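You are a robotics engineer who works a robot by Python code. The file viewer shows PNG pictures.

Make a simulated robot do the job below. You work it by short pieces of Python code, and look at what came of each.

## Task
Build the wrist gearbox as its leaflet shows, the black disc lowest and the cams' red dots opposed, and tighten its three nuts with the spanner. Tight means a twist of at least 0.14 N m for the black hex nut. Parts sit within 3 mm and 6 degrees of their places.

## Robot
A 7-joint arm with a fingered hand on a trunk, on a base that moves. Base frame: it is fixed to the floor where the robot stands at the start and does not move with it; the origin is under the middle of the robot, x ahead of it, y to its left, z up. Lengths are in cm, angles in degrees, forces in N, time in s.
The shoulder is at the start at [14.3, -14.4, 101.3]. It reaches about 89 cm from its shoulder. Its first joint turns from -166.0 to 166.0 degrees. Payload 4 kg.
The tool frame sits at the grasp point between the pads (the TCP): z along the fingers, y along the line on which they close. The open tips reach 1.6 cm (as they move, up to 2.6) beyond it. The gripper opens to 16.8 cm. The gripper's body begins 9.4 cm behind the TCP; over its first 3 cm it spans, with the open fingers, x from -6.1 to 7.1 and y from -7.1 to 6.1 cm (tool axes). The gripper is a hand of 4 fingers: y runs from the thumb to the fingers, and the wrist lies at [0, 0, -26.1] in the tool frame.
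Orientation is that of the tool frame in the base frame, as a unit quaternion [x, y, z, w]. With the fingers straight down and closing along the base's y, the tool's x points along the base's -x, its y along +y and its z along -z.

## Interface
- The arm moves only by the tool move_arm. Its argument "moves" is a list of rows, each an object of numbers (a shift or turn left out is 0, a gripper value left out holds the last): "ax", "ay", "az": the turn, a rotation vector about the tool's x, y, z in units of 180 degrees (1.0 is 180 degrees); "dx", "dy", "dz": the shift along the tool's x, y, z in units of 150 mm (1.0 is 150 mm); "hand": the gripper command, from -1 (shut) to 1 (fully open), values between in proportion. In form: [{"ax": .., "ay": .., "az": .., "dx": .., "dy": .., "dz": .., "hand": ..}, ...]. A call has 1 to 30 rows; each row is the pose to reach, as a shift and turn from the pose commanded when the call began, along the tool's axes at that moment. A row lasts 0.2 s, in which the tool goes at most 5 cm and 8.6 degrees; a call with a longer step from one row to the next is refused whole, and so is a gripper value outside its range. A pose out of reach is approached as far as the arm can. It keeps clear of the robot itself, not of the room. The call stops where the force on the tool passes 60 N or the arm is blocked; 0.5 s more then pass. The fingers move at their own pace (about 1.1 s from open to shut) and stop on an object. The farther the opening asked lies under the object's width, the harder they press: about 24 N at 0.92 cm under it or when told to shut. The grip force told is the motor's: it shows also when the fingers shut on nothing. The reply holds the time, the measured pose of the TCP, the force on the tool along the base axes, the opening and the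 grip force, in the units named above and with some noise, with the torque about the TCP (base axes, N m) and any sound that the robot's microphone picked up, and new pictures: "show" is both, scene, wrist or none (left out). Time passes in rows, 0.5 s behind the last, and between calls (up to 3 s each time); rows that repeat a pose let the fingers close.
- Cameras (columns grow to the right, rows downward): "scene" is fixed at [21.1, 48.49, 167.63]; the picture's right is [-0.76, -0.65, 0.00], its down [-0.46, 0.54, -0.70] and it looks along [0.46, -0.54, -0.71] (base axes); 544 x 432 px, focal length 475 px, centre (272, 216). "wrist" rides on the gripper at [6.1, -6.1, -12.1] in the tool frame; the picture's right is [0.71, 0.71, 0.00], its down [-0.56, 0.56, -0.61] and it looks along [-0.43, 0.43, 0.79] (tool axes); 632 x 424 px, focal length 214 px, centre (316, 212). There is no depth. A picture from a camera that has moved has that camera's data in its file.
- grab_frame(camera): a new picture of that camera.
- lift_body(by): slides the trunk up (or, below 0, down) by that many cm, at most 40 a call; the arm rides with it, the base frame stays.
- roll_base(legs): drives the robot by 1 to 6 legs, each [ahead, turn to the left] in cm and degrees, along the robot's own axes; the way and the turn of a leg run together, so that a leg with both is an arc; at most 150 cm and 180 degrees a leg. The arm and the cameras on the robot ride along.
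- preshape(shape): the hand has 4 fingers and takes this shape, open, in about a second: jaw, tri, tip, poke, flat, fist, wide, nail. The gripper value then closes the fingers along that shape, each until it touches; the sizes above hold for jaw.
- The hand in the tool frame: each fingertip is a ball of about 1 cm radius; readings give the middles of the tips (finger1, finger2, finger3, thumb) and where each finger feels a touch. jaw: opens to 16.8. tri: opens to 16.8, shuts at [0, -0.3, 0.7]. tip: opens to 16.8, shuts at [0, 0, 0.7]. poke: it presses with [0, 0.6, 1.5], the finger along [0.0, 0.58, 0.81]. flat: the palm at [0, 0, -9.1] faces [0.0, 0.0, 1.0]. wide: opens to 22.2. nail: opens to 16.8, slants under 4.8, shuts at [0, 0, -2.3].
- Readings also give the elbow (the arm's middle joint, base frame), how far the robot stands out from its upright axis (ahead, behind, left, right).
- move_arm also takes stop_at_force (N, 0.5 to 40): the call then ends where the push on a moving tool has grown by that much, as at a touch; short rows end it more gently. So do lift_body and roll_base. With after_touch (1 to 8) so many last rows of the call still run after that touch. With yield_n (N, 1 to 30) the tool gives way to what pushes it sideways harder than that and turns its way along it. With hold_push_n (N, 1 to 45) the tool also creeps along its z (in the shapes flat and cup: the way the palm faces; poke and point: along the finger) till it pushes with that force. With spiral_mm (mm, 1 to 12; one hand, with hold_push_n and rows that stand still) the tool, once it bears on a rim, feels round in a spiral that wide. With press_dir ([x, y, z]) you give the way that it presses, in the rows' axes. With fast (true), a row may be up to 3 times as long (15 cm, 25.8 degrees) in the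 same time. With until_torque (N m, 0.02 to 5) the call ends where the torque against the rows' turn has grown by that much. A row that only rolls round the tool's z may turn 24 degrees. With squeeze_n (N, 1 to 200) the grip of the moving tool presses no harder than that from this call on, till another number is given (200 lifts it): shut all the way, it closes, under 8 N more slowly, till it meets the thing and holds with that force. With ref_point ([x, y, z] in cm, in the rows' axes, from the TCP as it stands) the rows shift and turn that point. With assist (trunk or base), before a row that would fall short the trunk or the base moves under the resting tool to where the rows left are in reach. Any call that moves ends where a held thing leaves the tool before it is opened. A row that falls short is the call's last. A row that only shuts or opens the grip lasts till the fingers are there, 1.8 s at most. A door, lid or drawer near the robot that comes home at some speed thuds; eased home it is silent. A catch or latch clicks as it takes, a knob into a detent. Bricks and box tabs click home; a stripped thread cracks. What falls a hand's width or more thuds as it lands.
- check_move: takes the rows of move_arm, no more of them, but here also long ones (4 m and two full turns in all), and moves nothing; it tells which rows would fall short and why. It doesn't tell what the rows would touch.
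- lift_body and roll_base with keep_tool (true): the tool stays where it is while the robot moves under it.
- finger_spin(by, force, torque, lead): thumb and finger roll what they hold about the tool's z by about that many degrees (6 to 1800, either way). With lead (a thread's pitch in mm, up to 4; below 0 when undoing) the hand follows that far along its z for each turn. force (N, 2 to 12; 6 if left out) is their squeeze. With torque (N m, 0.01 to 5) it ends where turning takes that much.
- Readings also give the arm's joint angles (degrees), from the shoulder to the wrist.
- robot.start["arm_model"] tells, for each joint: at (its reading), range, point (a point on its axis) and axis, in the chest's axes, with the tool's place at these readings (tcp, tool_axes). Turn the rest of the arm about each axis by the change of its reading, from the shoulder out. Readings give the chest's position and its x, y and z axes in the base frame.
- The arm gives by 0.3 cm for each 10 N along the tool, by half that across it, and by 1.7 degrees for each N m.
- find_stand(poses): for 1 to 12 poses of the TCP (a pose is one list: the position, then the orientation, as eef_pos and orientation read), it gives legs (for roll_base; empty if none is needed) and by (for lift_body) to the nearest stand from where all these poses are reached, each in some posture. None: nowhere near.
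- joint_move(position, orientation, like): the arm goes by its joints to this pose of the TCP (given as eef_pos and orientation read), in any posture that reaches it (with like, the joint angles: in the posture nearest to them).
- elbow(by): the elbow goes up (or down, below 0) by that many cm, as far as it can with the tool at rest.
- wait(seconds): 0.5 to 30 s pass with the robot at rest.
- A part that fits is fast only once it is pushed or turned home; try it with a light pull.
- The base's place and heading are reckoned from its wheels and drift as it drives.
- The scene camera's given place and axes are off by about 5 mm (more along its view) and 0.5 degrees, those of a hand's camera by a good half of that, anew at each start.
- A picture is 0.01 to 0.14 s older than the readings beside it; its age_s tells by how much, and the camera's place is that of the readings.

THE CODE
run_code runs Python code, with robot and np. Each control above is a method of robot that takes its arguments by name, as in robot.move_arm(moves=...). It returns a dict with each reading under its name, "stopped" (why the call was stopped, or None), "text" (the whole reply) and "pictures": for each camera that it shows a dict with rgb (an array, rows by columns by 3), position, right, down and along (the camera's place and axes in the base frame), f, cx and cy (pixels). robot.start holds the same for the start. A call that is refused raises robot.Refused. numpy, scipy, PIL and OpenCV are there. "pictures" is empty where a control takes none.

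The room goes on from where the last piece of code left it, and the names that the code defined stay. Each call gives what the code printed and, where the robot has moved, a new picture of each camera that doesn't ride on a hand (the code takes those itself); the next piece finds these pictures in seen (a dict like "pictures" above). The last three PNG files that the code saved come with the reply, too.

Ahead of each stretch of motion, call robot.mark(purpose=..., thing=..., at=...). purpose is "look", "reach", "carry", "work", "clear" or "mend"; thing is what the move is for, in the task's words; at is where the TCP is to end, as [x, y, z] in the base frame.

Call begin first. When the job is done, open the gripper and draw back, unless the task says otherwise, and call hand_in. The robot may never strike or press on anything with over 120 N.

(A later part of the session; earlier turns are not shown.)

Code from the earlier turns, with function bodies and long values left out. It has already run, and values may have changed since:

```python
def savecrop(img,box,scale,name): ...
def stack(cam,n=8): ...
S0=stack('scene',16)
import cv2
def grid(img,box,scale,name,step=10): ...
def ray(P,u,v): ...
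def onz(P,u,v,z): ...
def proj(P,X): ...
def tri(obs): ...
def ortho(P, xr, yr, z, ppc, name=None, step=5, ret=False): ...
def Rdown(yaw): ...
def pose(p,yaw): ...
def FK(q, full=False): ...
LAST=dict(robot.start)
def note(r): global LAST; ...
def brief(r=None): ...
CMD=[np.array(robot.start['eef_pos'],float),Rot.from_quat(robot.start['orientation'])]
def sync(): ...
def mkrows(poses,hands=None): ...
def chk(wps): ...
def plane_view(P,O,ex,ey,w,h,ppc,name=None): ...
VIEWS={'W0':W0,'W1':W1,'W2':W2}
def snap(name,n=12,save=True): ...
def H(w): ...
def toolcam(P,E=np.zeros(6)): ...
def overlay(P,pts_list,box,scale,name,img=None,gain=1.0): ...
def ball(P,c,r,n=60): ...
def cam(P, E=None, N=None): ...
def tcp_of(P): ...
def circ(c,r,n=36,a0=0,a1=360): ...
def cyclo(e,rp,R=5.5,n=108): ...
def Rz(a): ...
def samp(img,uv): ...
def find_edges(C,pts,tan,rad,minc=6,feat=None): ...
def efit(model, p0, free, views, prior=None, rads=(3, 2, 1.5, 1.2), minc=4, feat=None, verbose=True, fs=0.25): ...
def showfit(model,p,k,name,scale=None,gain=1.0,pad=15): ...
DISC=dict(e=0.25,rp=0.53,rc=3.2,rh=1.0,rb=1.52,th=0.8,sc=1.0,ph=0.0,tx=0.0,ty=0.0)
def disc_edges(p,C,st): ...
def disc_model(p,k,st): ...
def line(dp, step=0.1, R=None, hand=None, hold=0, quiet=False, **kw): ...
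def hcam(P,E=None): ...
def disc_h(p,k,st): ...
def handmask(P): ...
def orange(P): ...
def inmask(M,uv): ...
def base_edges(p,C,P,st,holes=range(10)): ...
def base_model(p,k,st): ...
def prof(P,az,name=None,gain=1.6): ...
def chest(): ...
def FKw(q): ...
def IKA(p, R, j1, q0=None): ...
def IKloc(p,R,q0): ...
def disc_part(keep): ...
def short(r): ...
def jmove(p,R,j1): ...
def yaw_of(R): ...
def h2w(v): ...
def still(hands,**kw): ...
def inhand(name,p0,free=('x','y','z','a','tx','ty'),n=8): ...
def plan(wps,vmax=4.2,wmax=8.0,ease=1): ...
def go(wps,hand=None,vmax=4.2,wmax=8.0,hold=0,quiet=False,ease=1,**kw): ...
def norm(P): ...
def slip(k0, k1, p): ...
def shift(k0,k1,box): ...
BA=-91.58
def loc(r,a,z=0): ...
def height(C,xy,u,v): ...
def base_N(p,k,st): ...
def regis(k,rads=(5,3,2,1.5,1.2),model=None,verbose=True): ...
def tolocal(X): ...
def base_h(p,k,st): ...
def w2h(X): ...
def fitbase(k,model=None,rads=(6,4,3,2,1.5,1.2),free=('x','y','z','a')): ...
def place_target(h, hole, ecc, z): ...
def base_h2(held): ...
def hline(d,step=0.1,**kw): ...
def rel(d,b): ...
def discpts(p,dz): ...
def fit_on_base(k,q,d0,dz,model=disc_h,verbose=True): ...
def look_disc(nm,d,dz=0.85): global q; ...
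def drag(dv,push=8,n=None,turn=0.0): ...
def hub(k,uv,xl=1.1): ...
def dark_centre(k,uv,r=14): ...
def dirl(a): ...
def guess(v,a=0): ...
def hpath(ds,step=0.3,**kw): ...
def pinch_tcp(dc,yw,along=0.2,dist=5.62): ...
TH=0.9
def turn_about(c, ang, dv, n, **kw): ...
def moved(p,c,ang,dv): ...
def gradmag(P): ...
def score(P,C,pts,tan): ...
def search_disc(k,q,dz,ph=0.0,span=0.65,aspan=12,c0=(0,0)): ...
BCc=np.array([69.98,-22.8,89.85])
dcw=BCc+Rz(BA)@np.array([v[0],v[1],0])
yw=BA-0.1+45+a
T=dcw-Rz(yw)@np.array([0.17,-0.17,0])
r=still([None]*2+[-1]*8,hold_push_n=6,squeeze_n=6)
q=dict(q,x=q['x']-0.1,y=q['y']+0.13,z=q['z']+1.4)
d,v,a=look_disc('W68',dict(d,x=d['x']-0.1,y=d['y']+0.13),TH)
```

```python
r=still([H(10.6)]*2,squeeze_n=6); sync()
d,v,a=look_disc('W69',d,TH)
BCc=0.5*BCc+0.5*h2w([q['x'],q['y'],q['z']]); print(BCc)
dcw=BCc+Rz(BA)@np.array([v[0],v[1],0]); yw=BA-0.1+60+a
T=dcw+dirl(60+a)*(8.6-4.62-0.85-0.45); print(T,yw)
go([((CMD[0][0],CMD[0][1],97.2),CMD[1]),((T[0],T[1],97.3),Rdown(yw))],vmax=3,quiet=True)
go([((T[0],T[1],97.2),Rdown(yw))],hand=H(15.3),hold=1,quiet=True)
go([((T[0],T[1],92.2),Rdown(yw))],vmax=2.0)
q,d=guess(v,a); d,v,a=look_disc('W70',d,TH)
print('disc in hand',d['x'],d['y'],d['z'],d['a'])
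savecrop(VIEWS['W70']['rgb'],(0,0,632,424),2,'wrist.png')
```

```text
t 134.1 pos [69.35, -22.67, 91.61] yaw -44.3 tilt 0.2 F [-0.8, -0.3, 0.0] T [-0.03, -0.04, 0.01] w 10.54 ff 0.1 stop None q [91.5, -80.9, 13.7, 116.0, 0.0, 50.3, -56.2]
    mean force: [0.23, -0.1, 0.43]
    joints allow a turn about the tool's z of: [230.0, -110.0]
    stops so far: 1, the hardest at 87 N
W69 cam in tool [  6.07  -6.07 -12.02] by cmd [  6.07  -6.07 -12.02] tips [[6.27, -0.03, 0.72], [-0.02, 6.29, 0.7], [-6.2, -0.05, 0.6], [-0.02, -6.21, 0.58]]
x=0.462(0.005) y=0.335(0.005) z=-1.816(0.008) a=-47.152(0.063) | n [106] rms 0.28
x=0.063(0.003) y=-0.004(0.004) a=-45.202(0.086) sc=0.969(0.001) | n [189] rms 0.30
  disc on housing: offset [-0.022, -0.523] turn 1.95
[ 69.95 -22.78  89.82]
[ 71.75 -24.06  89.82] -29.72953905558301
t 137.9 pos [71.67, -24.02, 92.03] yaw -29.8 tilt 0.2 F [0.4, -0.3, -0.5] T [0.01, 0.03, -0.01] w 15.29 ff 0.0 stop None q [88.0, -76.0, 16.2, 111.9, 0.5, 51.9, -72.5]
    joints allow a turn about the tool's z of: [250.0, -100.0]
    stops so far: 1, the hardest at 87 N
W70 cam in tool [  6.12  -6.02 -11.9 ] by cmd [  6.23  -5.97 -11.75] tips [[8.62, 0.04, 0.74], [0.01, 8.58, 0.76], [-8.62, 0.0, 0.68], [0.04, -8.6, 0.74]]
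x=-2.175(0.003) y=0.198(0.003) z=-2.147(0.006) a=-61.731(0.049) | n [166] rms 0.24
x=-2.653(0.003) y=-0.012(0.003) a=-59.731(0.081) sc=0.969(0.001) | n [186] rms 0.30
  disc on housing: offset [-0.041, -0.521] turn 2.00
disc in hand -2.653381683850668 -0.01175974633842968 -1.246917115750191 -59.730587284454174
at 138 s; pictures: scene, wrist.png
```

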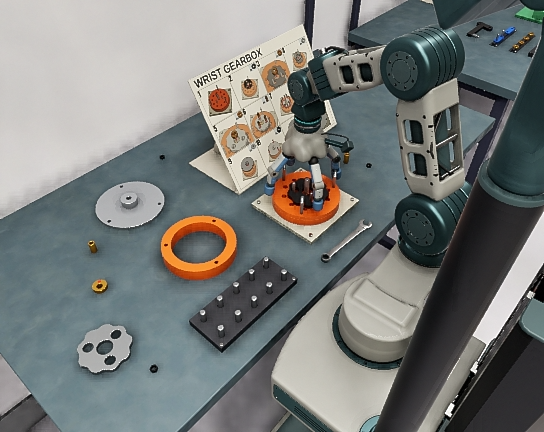

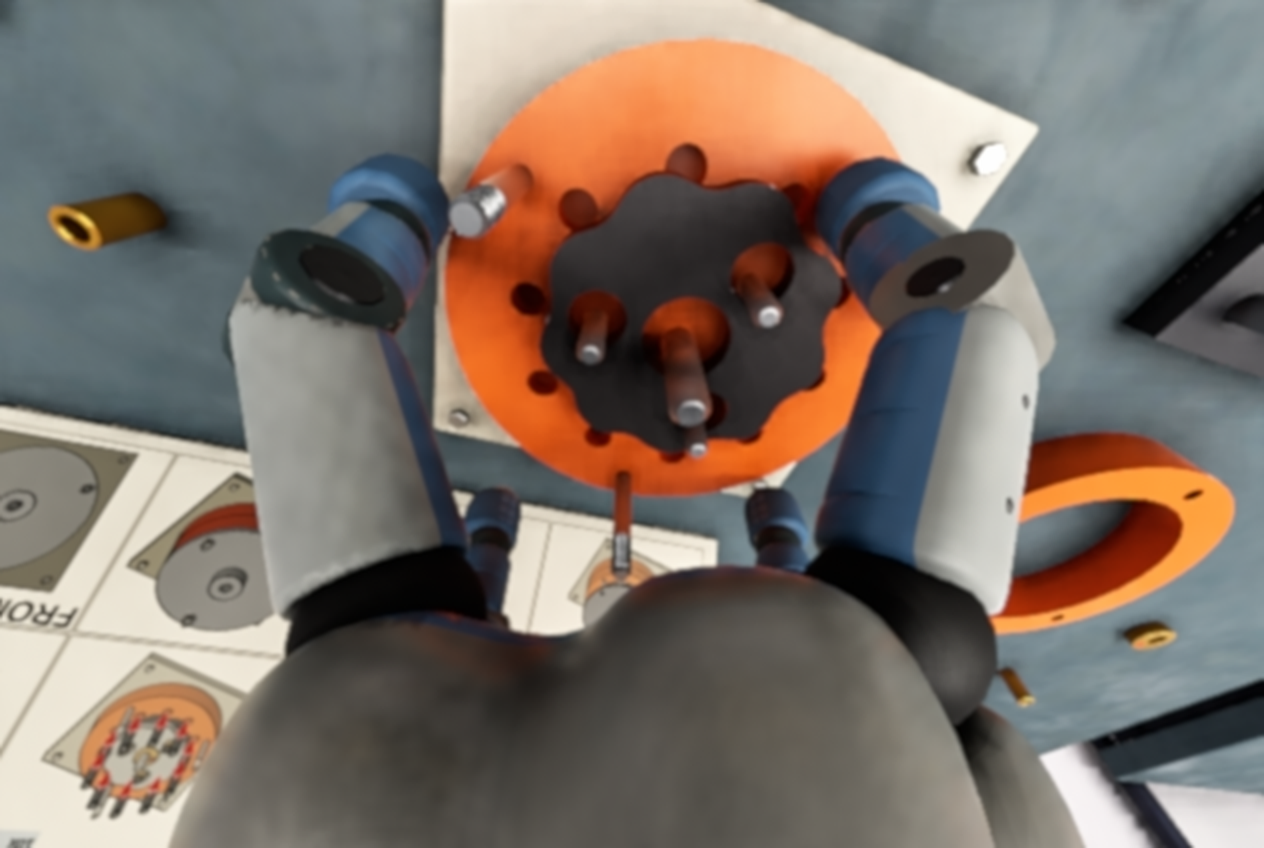

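```python
def push(dvs,nm,step=0.15):
    global q,d,v,a
    r=hpath(dvs,step); dv=np.asarray(dvs[-1],float)
    q=dict(q,x=q['x']-dv[0],y=q['y']-dv[1],z=q['z']-dv[2])
    snap(nm,n=16,save=False); q=efit(base_h2(dict(d,x=d['x']-dv[0]/2,y=d['y']-dv[1]/2)),q,['x','y','z','a'],[nm],rads=(6,4,3,2,1.5,1.2),verbose=False)
    d=search_disc(nm,q,TH,ph=d['ph']) if TH<1.2 else d; d,v,a=fit_on_base(nm,q,d,TH,verbose=False)
    print('base z %.2f'%q['z'],'disc in hand %.2f %.2f'%(d['x'],d['y']),'left to go, hand axes',Rz(q['a'])@np.array([0.245-v[0],-v[1],0]))
push([(0.2,0,-0.43),(1.15,0.06,-0.43)],'W71',0.2)
```

```text
t 140.0 pos [72.75, -24.44, 91.65] yaw -29.8 tilt 0.3 F [-0.9, 0.3, -0.2] T [0.0, 0.04, -0.01] w 15.34 ff 0.0 stop None q [86.9, -74.3, 18.1, 109.9, 0.5, 52.0, -73.1]
    touch: [[8.37, 0.05, 0.58], -, -, -]
    joints allow a turn about the tool's z of: [250.0, -100.0]
    stops so far: 1, the hardest at 87 N
W71 cam in tool [  6.08  -6.03 -11.98] by cmd [  6.18  -5.86 -11.89] tips [[8.79, 0.01, 0.57], [0.01, 8.58, 0.76], [-8.62, 0.0, 0.68], [0.04, -8.6, 0.74]]
  disc on housing: offset [-0.106, -0.434] turn 1.91
base z -1.81 disc in hand -3.71 0.03 left to go, hand axes [ 0.55 -0.1   0.  ]
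at 140 s; pictures: scene
```

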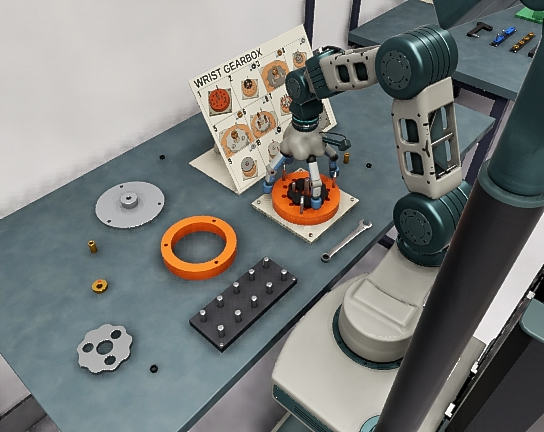

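```python
push([(0.32,0.03,-0.05)],'W72',0.11)
```

```text
t 141.1 pos [73.11, -24.84, 91.69] yaw -29.8 tilt 0.3 F [-0.6, 0.4, 0.4] T [0.01, -0.01, 0.01] w 15.29 ff 0.0 stop None q [86.6, -73.7, 18.6, 109.2, 0.5, 52.3, -73.4]
    touch: [[8.18, -0.11, 0.61], -, -, -]
    joints allow a turn about the tool's z of: [250.0, -100.0]
    stops so far: 1, the hardest at 87 N
W72 cam in tool [  6.23  -5.95 -12.07] by cmd [  6.14  -5.98 -12.07] tips [[8.74, 0.05, 0.65], [0.01, 8.58, 0.76], [-8.62, 0.0, 0.68], [0.04, -8.6, 0.74]]
  disc on housing: offset [0.125, 0.038] turn 2.05
base z -1.83 disc in hand -3.57 0.09 left to go, hand axes [ 0.02 -0.12  0.  ]
at 141 s; pictures: scene
```

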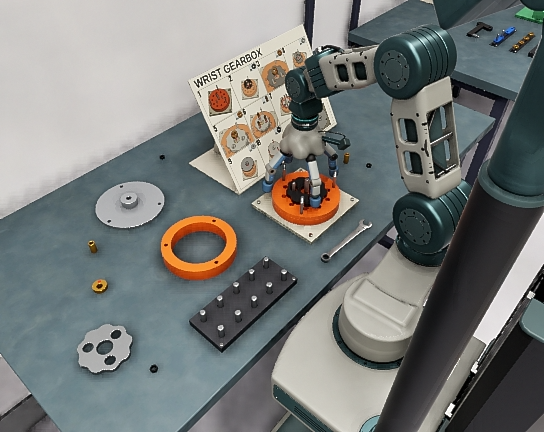

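```python
def contact_shift(ang,dist,finger):
    # hand shift that puts the fingertip at the given angle and distance from the disc's centre
    F=np.array([d['x'],d['y'],0])+Rz(ang)@np.array([dist,0,0]); return F-np.asarray(finger,float)
va=d['a']+120; print(va)
s0=contact_shift(va,6.3,(0,8.6,0)); s1=contact_shift(va-2,5.3,(0,8.6,0)); print(s0,s1)
push([(-1.25,0,0),(s0[0]-1.3,s0[1]*0.75,0),(s0[0]-0.6,s0[1],0.0),(s1[0],s1[1],-0.03)],'W73',0.6)
```

```text
60.326498942281525
[-0.45 -3.03  0.  ] [-0.79 -4.    0.  ]
t 143.7 pos [70.57, -27.7, 91.6] yaw -29.8 tilt 0.1 F [-1.6, 1.3, 1.5] T [0.11, 0.01, 0.03] w 15.28 ff 0.0 stop None q [90.0, -71.7, 17.4, 111.3, 0.2, 51.3, -78.5]
    touch: [[8.71, -0.06, 1.52], [0.06, 8.7, 1.53], -, -]
    joints allow a turn about the tool's z of: [250.0, -90.0]
    stops so far: 1, the hardest at 87 N
W73 cam in tool [  6.23  -6.01 -11.82] by cmd [  6.15  -5.82 -11.74] tips [[8.74, 0.05, 0.65], [-0.02, 8.66, 0.64], [-8.62, 0.0, 0.68], [0.04, -8.6, 0.74]]
  disc on housing: offset [0.126, 0.07] turn 1.66
base z -1.61 disc in hand -2.79 3.98 left to go, hand axes [-0.01 -0.14  0.  ]
at 144 s; pictures: scene
```

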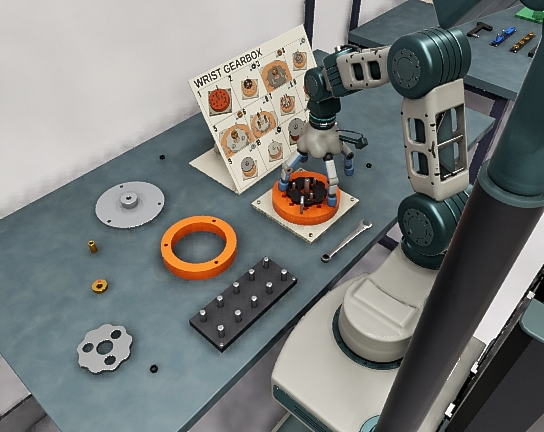

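```python
push([(0.15,-0.42,0.1)],'W74',0.12)
```

```text
t 145.0 pos [70.41, -28.06, 91.54] yaw -29.7 tilt 0.4 F [-0.5, 0.8, 0.1] T [0.04, 0.04, -0.01] w 15.39 ff 0.1 stop None q [90.1, -71.3, 17.3, 111.1, 0.4, 51.6, -79.3]
    touch: [-, [0.0, 7.96, 0.72], -, -]
    joints allow a turn about the tool's z of: [250.0, -90.0]
    stops so far: 1, the hardest at 87 N
W74 cam in tool [  6.16  -6.16 -12.02] by cmd [  6.22  -5.92 -11.78] tips [[8.61, 0.0, 0.66], [-0.01, 8.74, 0.64], [-8.62, 0.0, 0.68], [0.04, -8.6, 0.74]]
  disc on housing: offset [0.291, 0.06] turn 2.40
base z -1.75 disc in hand -2.87 4.27 left to go, hand axes [-0.07  0.01  0.  ]
at 145 s; pictures: scene
```

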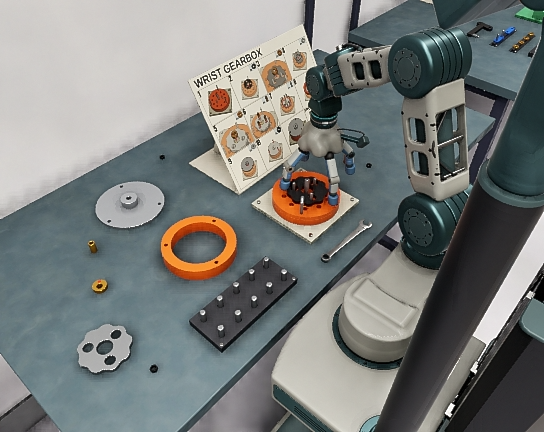

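```python
S=stack('scene',12); savecrop(S['rgb'],(0,0,544,432),2.5,'scene.png')
savecrop(S0['rgb'],(0,0,544,432),2.5,'scene0.png')
P=snap('W75')
print(LAST['text'])
```

```text
W75 cam in tool [  6.16  -6.16 -12.02] by cmd [  6.22  -5.92 -11.78] tips [[8.61, 0.0, 0.66], [-0.01, 8.74, 0.64], [-8.62, 0.0, 0.68], [0.04, -8.6, 0.74]]
t: 145.0
eef_pos: [70.41, -28.06, 91.54]
orientation: [0.256, 0.967, -0.003, 0.001]
ft_force: [-0.5, 0.8, 0.1]
ft_torque: [0.04, 0.04, -0.01]
grip_width: 15.39
finger_force: 0.1
shape: jaw
fingertips: [[8.61, 0.0, 0.66], [-0.01, 8.74, 0.64], [-8.62, 0.0, 0.68], [0.04, -8.6, 0.74]]
touch: [-, [0.0, 7.96, 0.72], -, -]
joint angles: [90.1, -71.3, 17.3, 111.1, 0.4, 51.6, -79.3]
elbow: [46.74, -20.18, 132.57]
joints allow a turn about the tool's z of: [250.0, -90.0]
trunk travel left (down, up): [-57.1, 1.9]
robot x, y, heading: [30.35, 0.07, 0.2]
stands out: [48.8, 25.5, 26.7, 37.2]
chest position: [30.42, 0.01, 108.71]
chest axes: [[1.0, 0.0028, 0.0], [-0.0028, 1.0, 0.0], [0.0, 0.0, 1.0]]
stops so far: 1, the hardest at 87 N
at 145 s; pictures: scene.png, scene0.png, wrist.png
```

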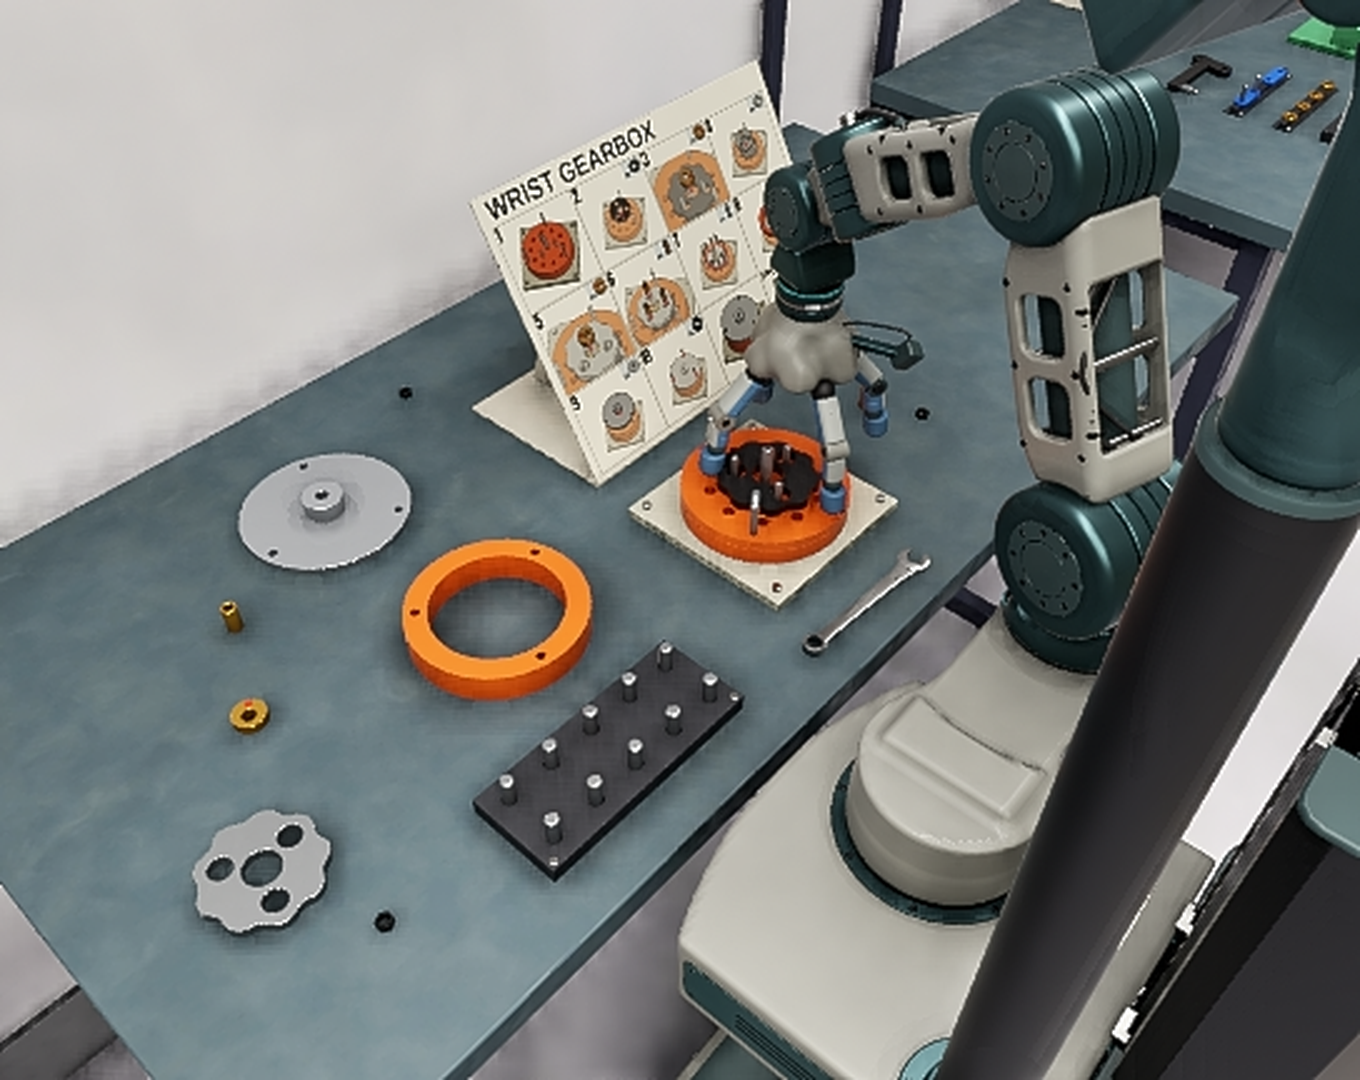

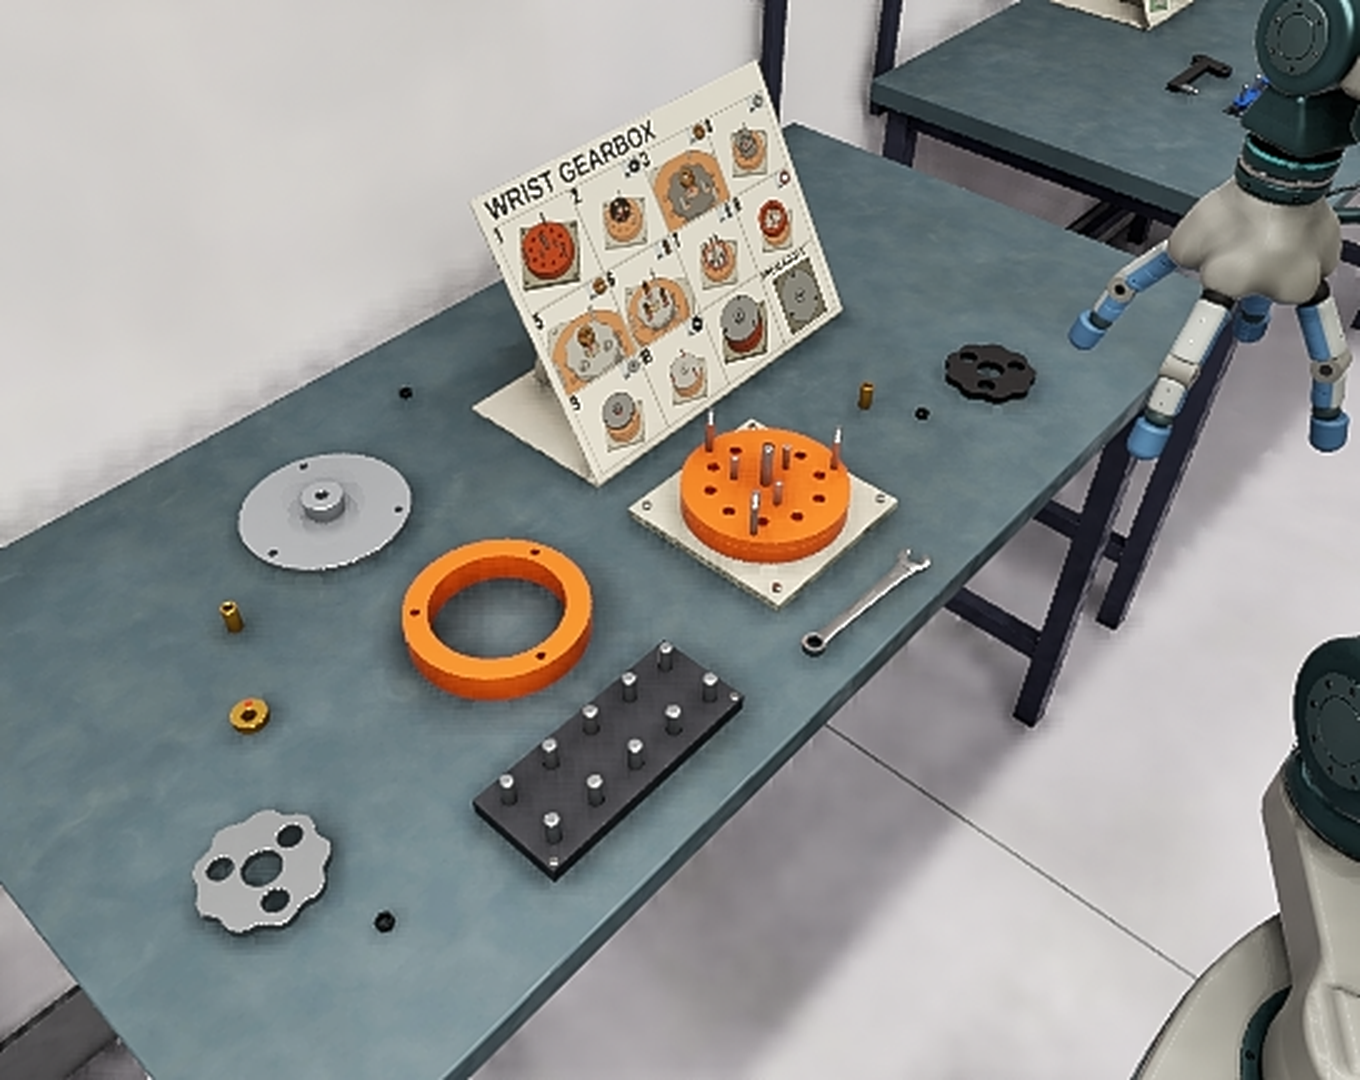

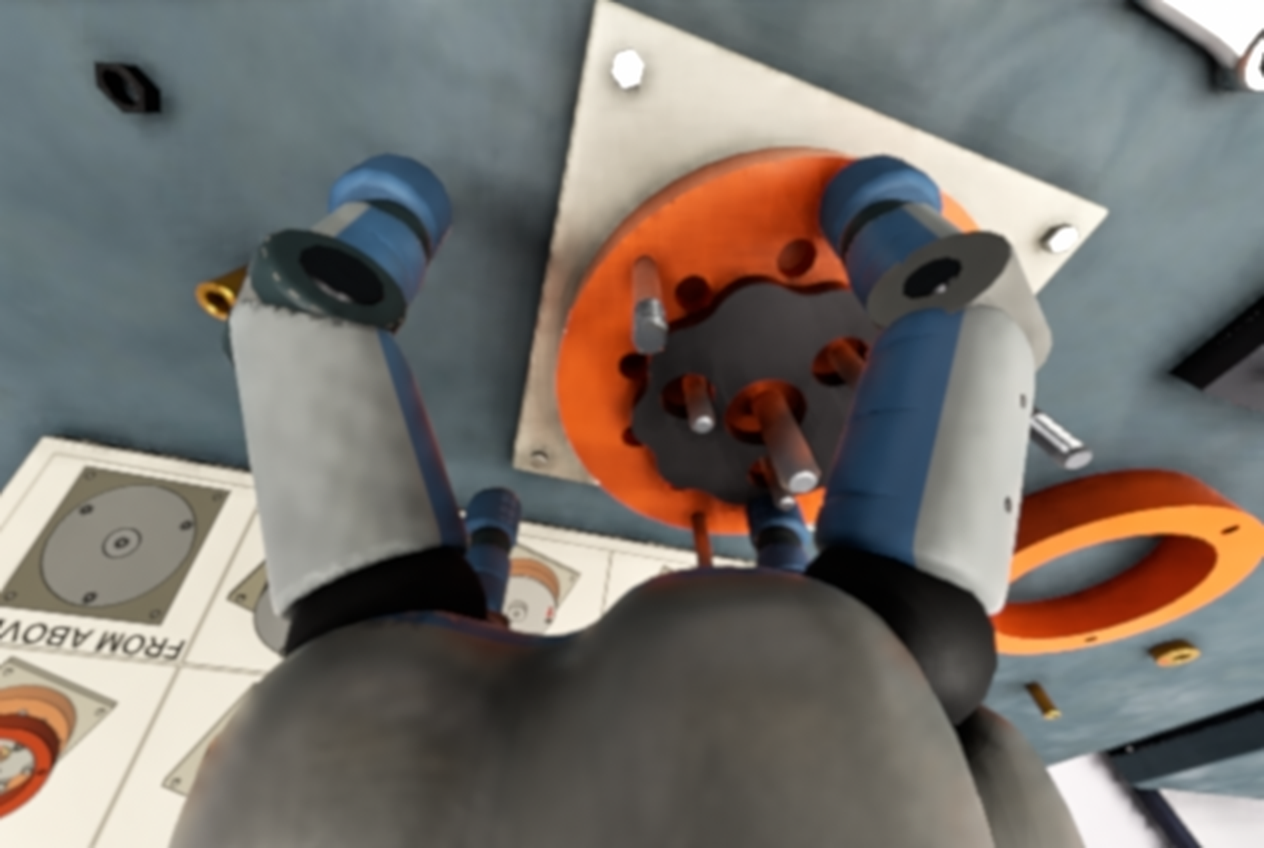

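View /workdir/runs/start0/leaf.png

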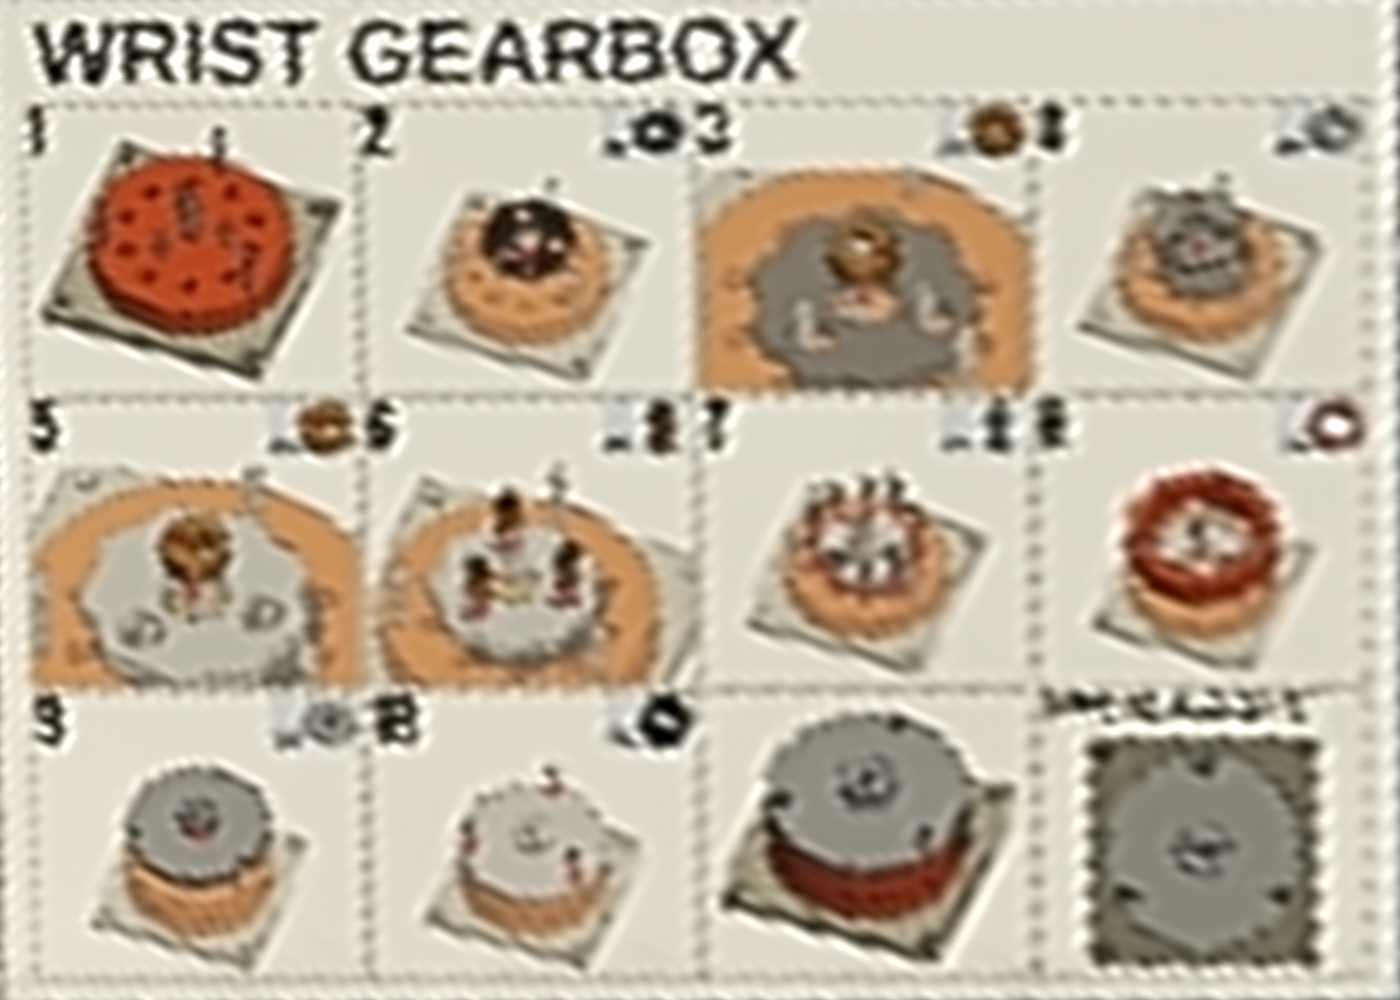

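```python
R0=CMD[1]
p1=h2w([0.3,0.5,0.0]); p2=p1+[0,0,7.0]
wps=[(p1,R0),(p2,R0),(np.array([73,-5,102.]),Rdown(-36)),(np.array([86.5,25.5,100.]),Rdown(-45))]
chk(wps)
ps=plan(wps,4.2,8.0,1)
for p,R in ps: print(p.round(2),round(yaw_of(R),1))
```

```text
every row is in reach
fingertips at the last pose, as now bent (base frame): [[80.5, 31.6, 98.8], [92.8, 31.7, 98.9], [92.7, 19.4, 99.0], [80.5, 19.4, 98.9]]
[ 70.59 -28.09  93.51] -29.7
[ 70.86 -27.73  97.04] -29.8
[ 71.07 -25.53  99.13] -30.4
[ 71.44 -21.56  99.68] -31.5
[ 71.81 -17.6  100.24] -32.6
[ 72.19 -13.64 100.79] -33.6
[ 72.56  -9.68 101.35] -34.7
[ 73.13  -5.77 101.77] -35.8
[ 74.33  -2.   101.8 ] -36.9
[ 75.95   1.67 101.56] -38.0
[ 77.57   5.33 101.32] -39.0
[ 79.2    9.   101.08] -40.1
[ 80.82  12.67 100.84] -41.2
[ 82.44  16.33 100.6 ] -42.3
[ 84.07  20.   100.36] -43.4
[ 85.69  23.67 100.12] -44.5
[ 86.5  25.5 100. ] -45.0
at 145 s; pictures: scene
```

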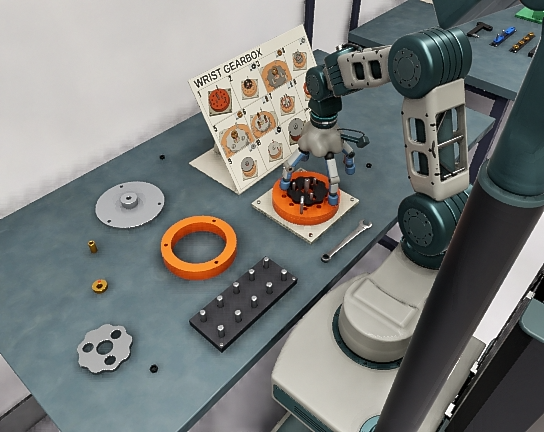

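```python
R0=CMD[1]
p1=h2w([0.2,0.3,0.5]); p2=p1+[0,0,7.0]
robot.mark(purpose='clear',thing='black disc',at=list(map(float,p2)))
go([(p1,R0)],vmax=1.0,ease=0,quiet=True) if False else None
rows=[(p1,R0),(p1+[0.05,0.05,2.5],R0),(p1+[0.05,0.05,6.0],R0)]
r=note(robot.move_arm(moves=mkrows(rows))); CMD[0],CMD[1]=rows[-1]; brief(r)
P=snap('W76',n=16)
q=efit(base_h2(d),dict(q,**dict(zip('xyz',w2h(BCc)))),['x','y','z','a'],['W76'],rads=(6,4,3,2,1.5,1.2))
d=search_disc('W76',q,0.87)
d,v,a=fit_on_base('W76',q,d,0.87)
showfit(disc_h,d,'W76','a.png',gain=1.6)
```

```text
t 146.1 pos [70.78, -27.86, 98.17] yaw -29.8 tilt 0.4 F [1.4, -0.7, 0.2] T [0.04, -0.01, 0.02] w 15.35 ff 0.0 stop None q [87.7, -69.2, 10.3, 106.4, 0.7, 63.1, -79.2]
    joints allow a turn about the tool's z of: [250.0, -90.0]
    stops so far: 1, the hardest at 87 N
W76 cam in tool [  6.07  -6.14 -11.96] by cmd [  6.13  -5.89 -11.85] tips [[8.61, 0.0, 0.66], [0.0, 8.58, 0.75], [-8.62, 0.0, 0.68], [0.04, -8.6, 0.74]]
x=-3.179(0.006) y=4.064(0.007) z=-8.294(0.018) a=-61.870(0.076) | n [80] rms 0.21
x=-3.022(0.004) y=3.811(0.005) a=-59.199(0.109) sc=0.967(0.001) | n [184] rms 0.27
  disc on housing: offset [0.297, 0.02] turn 2.67
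at 146 s; pictures: scene, wrist.png, a.png
```

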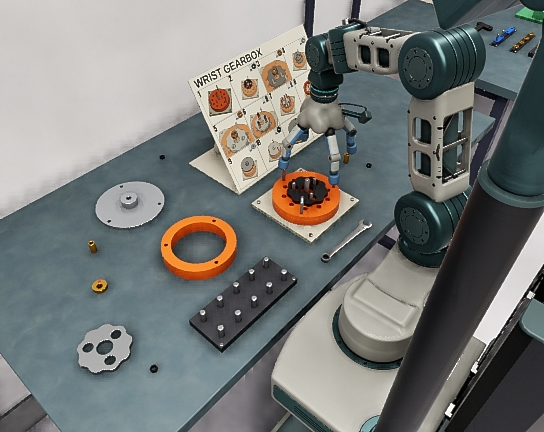

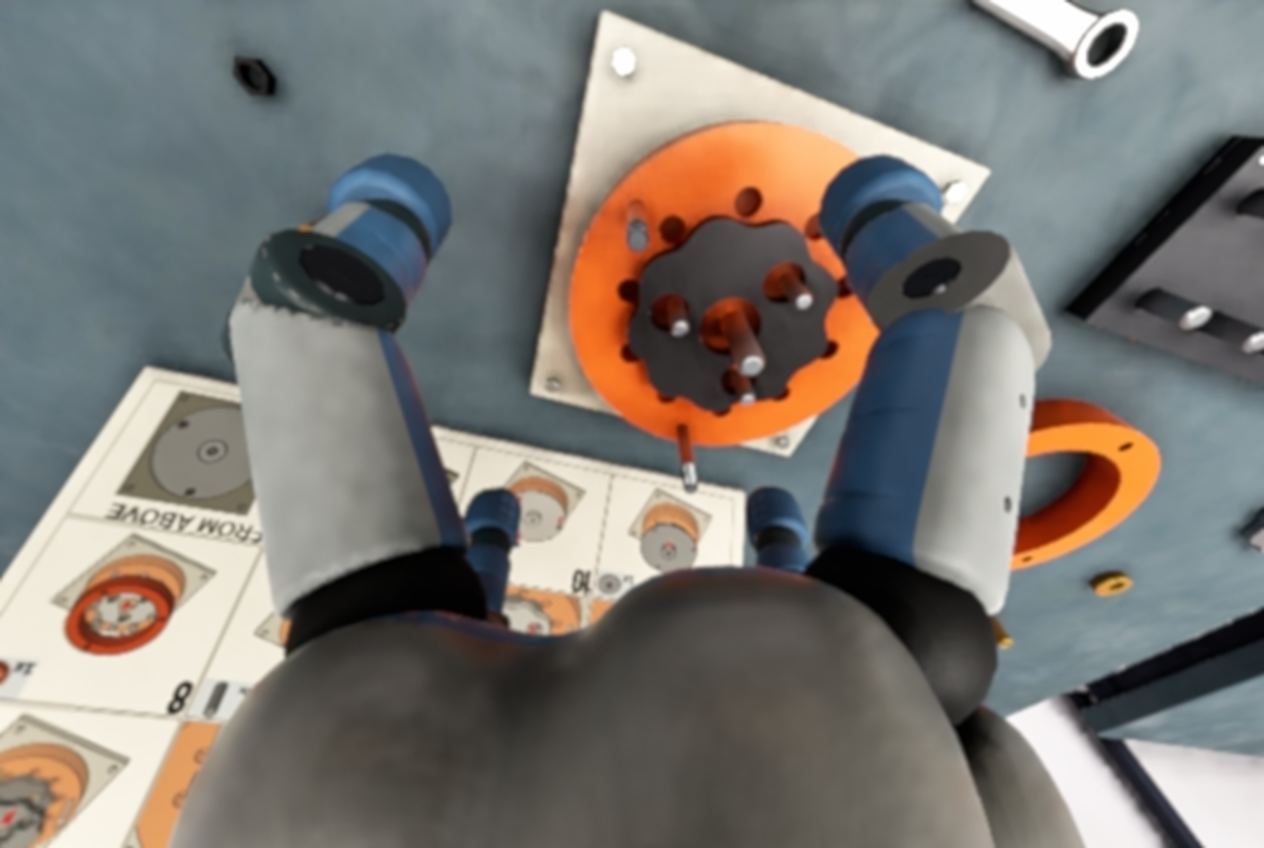

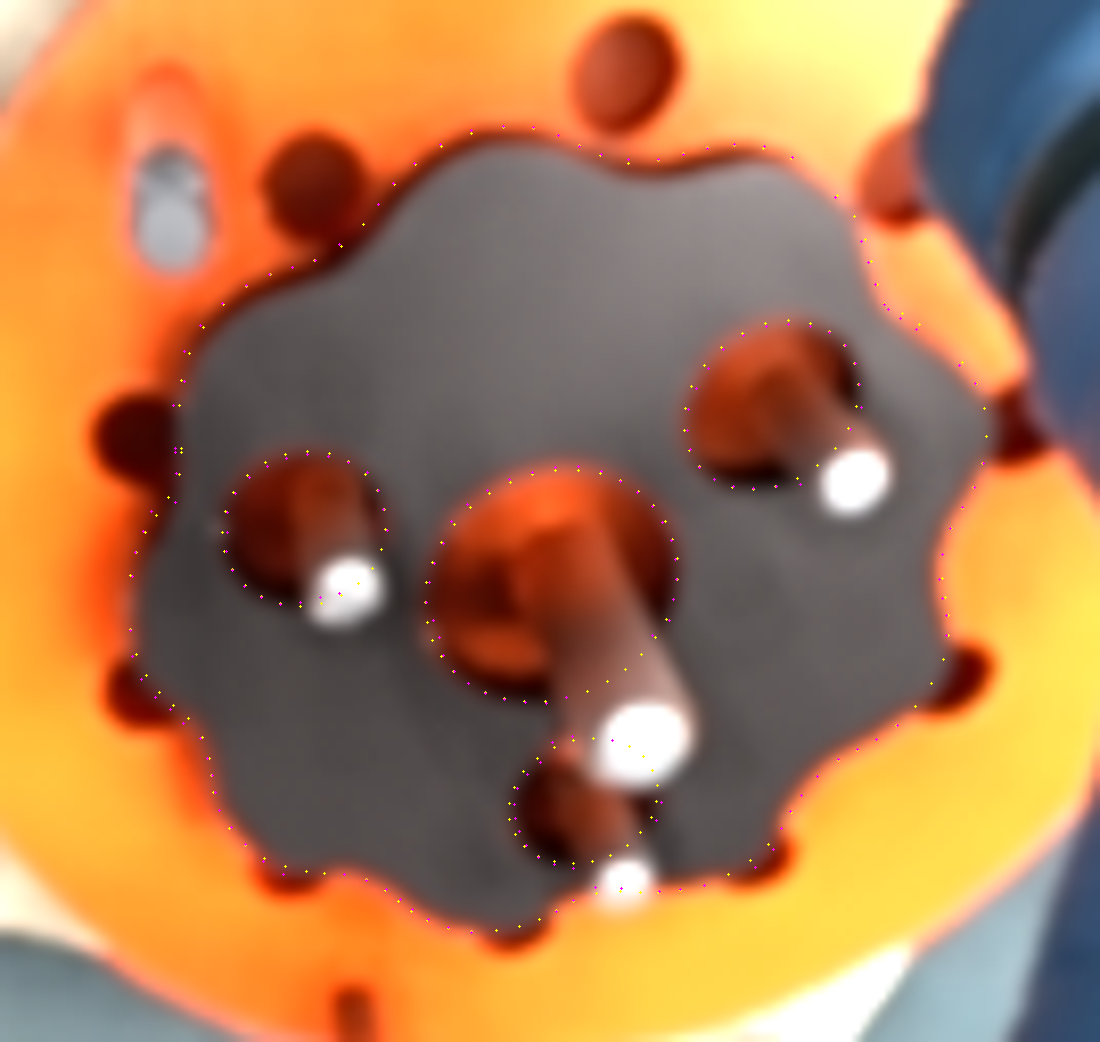

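```python
robot.mark(purpose='reach',thing='first cam',at=[87.7,26.3,86.5])
go([(np.array([73,-5,102.]),Rdown(-36)),(np.array([87.0,26.0,100.]),Rdown(-45))],hand=1.0)
r=note(robot.preshape(shape='nail')); print(r['text'])
P=snap('W77',n=16)
```

```text
t 149.6 pos [86.94, 26.0, 99.58] yaw -45.2 tilt 0.5 F [-0.1, 0.1, 0.5] T [0.0, 0.02, 0.0] w 16.79 ff 0.1 stop None q [23.9, -67.1, 39.1, 60.1, 2.8, 80.9, -4.2]
    joints allow a turn about the tool's z of: [250.0, -240.0]
    stops so far: 1, the hardest at 87 N
t: 150.5
eef_pos: [86.92, 25.99, 99.6]
orientation: [0.384, 0.924, -0.002, 0.004]
ft_force: [0.0, -0.2, -0.3]
ft_torque: [0.03, 0.02, -0.02]
grip_width: 16.8
finger_force: 0.2
shape: nail
fingertips: [[12.08, 0.08, -1.03], [-0.02, 9.35, 0.67], [-12.04, 0.0, -1.02], [-0.04, -9.34, 0.64]]
joint angles: [24.1, -67.4, 38.9, 60.4, 3.0, 80.7, -4.4]
elbow: [65.52, 6.42, 126.64]
trunk travel left (down, up): [-57.1, 1.9]
robot x, y, heading: [30.35, 0.07, 0.2]
stands out: [66.7, 25.5, 36.1, 26.7]
chest position: [30.4, 0.14, 108.42]
chest axes: [[1.0, 0.0028, -0.0001], [-0.0028, 1.0, -0.0001], [0.0, 0.0001, 1.0]]
stops so far: 1, the hardest at 87 N
W77 cam in tool [  6.17  -6.06 -11.97] by cmd [  6.34  -6.1  -11.52] tips [[12.08, 0.08, -1.03], [-0.02, 9.35, 0.67], [-12.04, 0.0, -1.02], [-0.04, -9.34, 0.64]]
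at 150 s; pictures: scene, wrist.png
```

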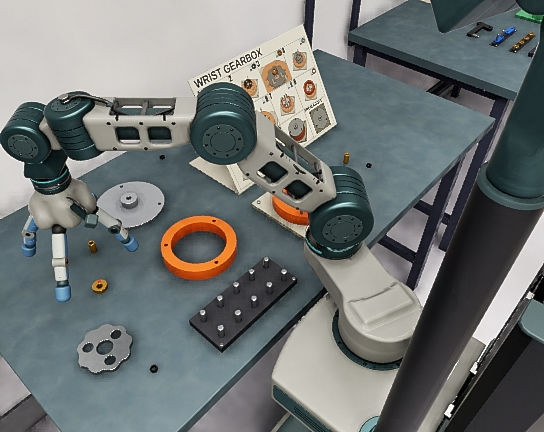

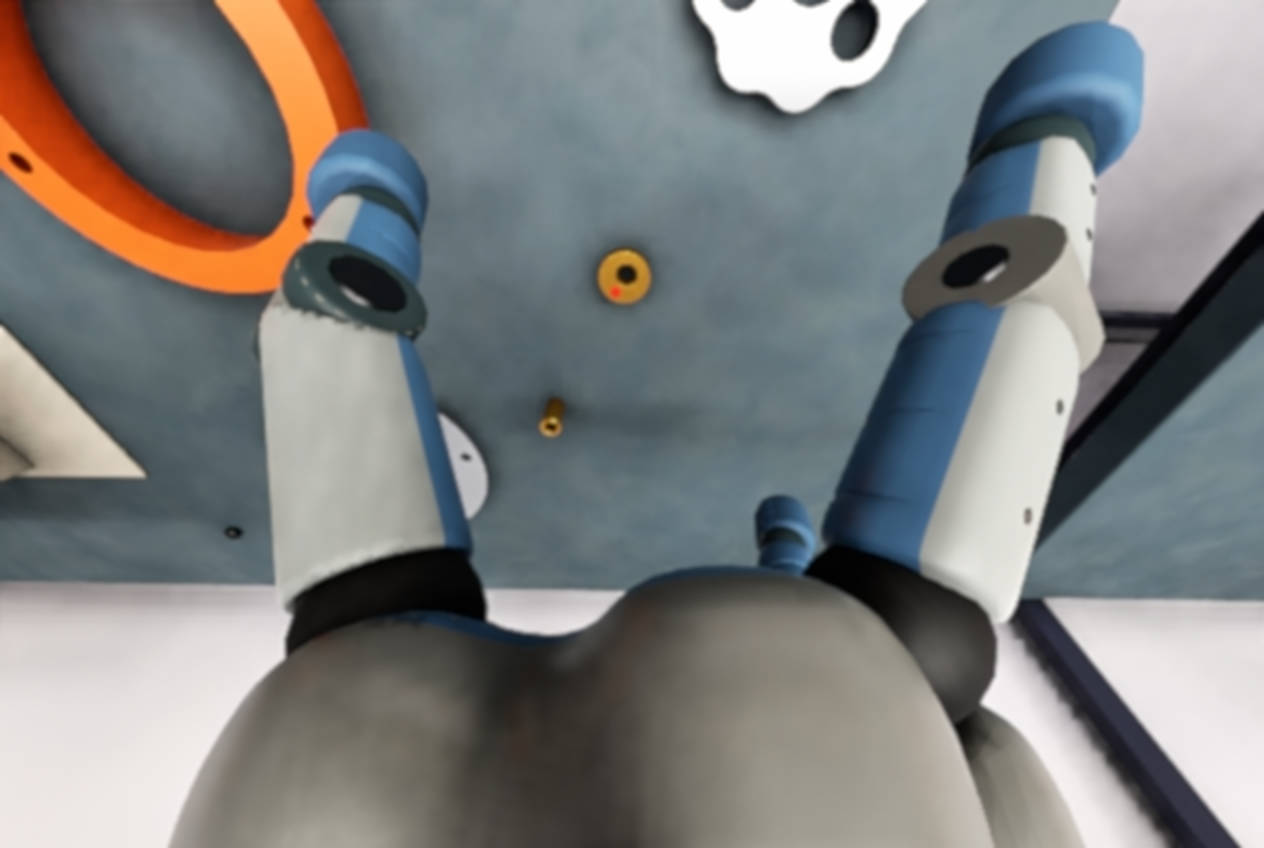

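```python
C=cam(VIEWS['W77'])
ortho(C,(60,125),(-70,50),86.0,9,'a.png',step=10)
ortho(C,(84,91),(23,30),86.85,120,'b.png',step=1)
savecrop(VIEWS['W77']['rgb'],(0,150,160,310),7,'c.png')
```

```text
at 150 s; pictures: a.png, b.png, c.png
```

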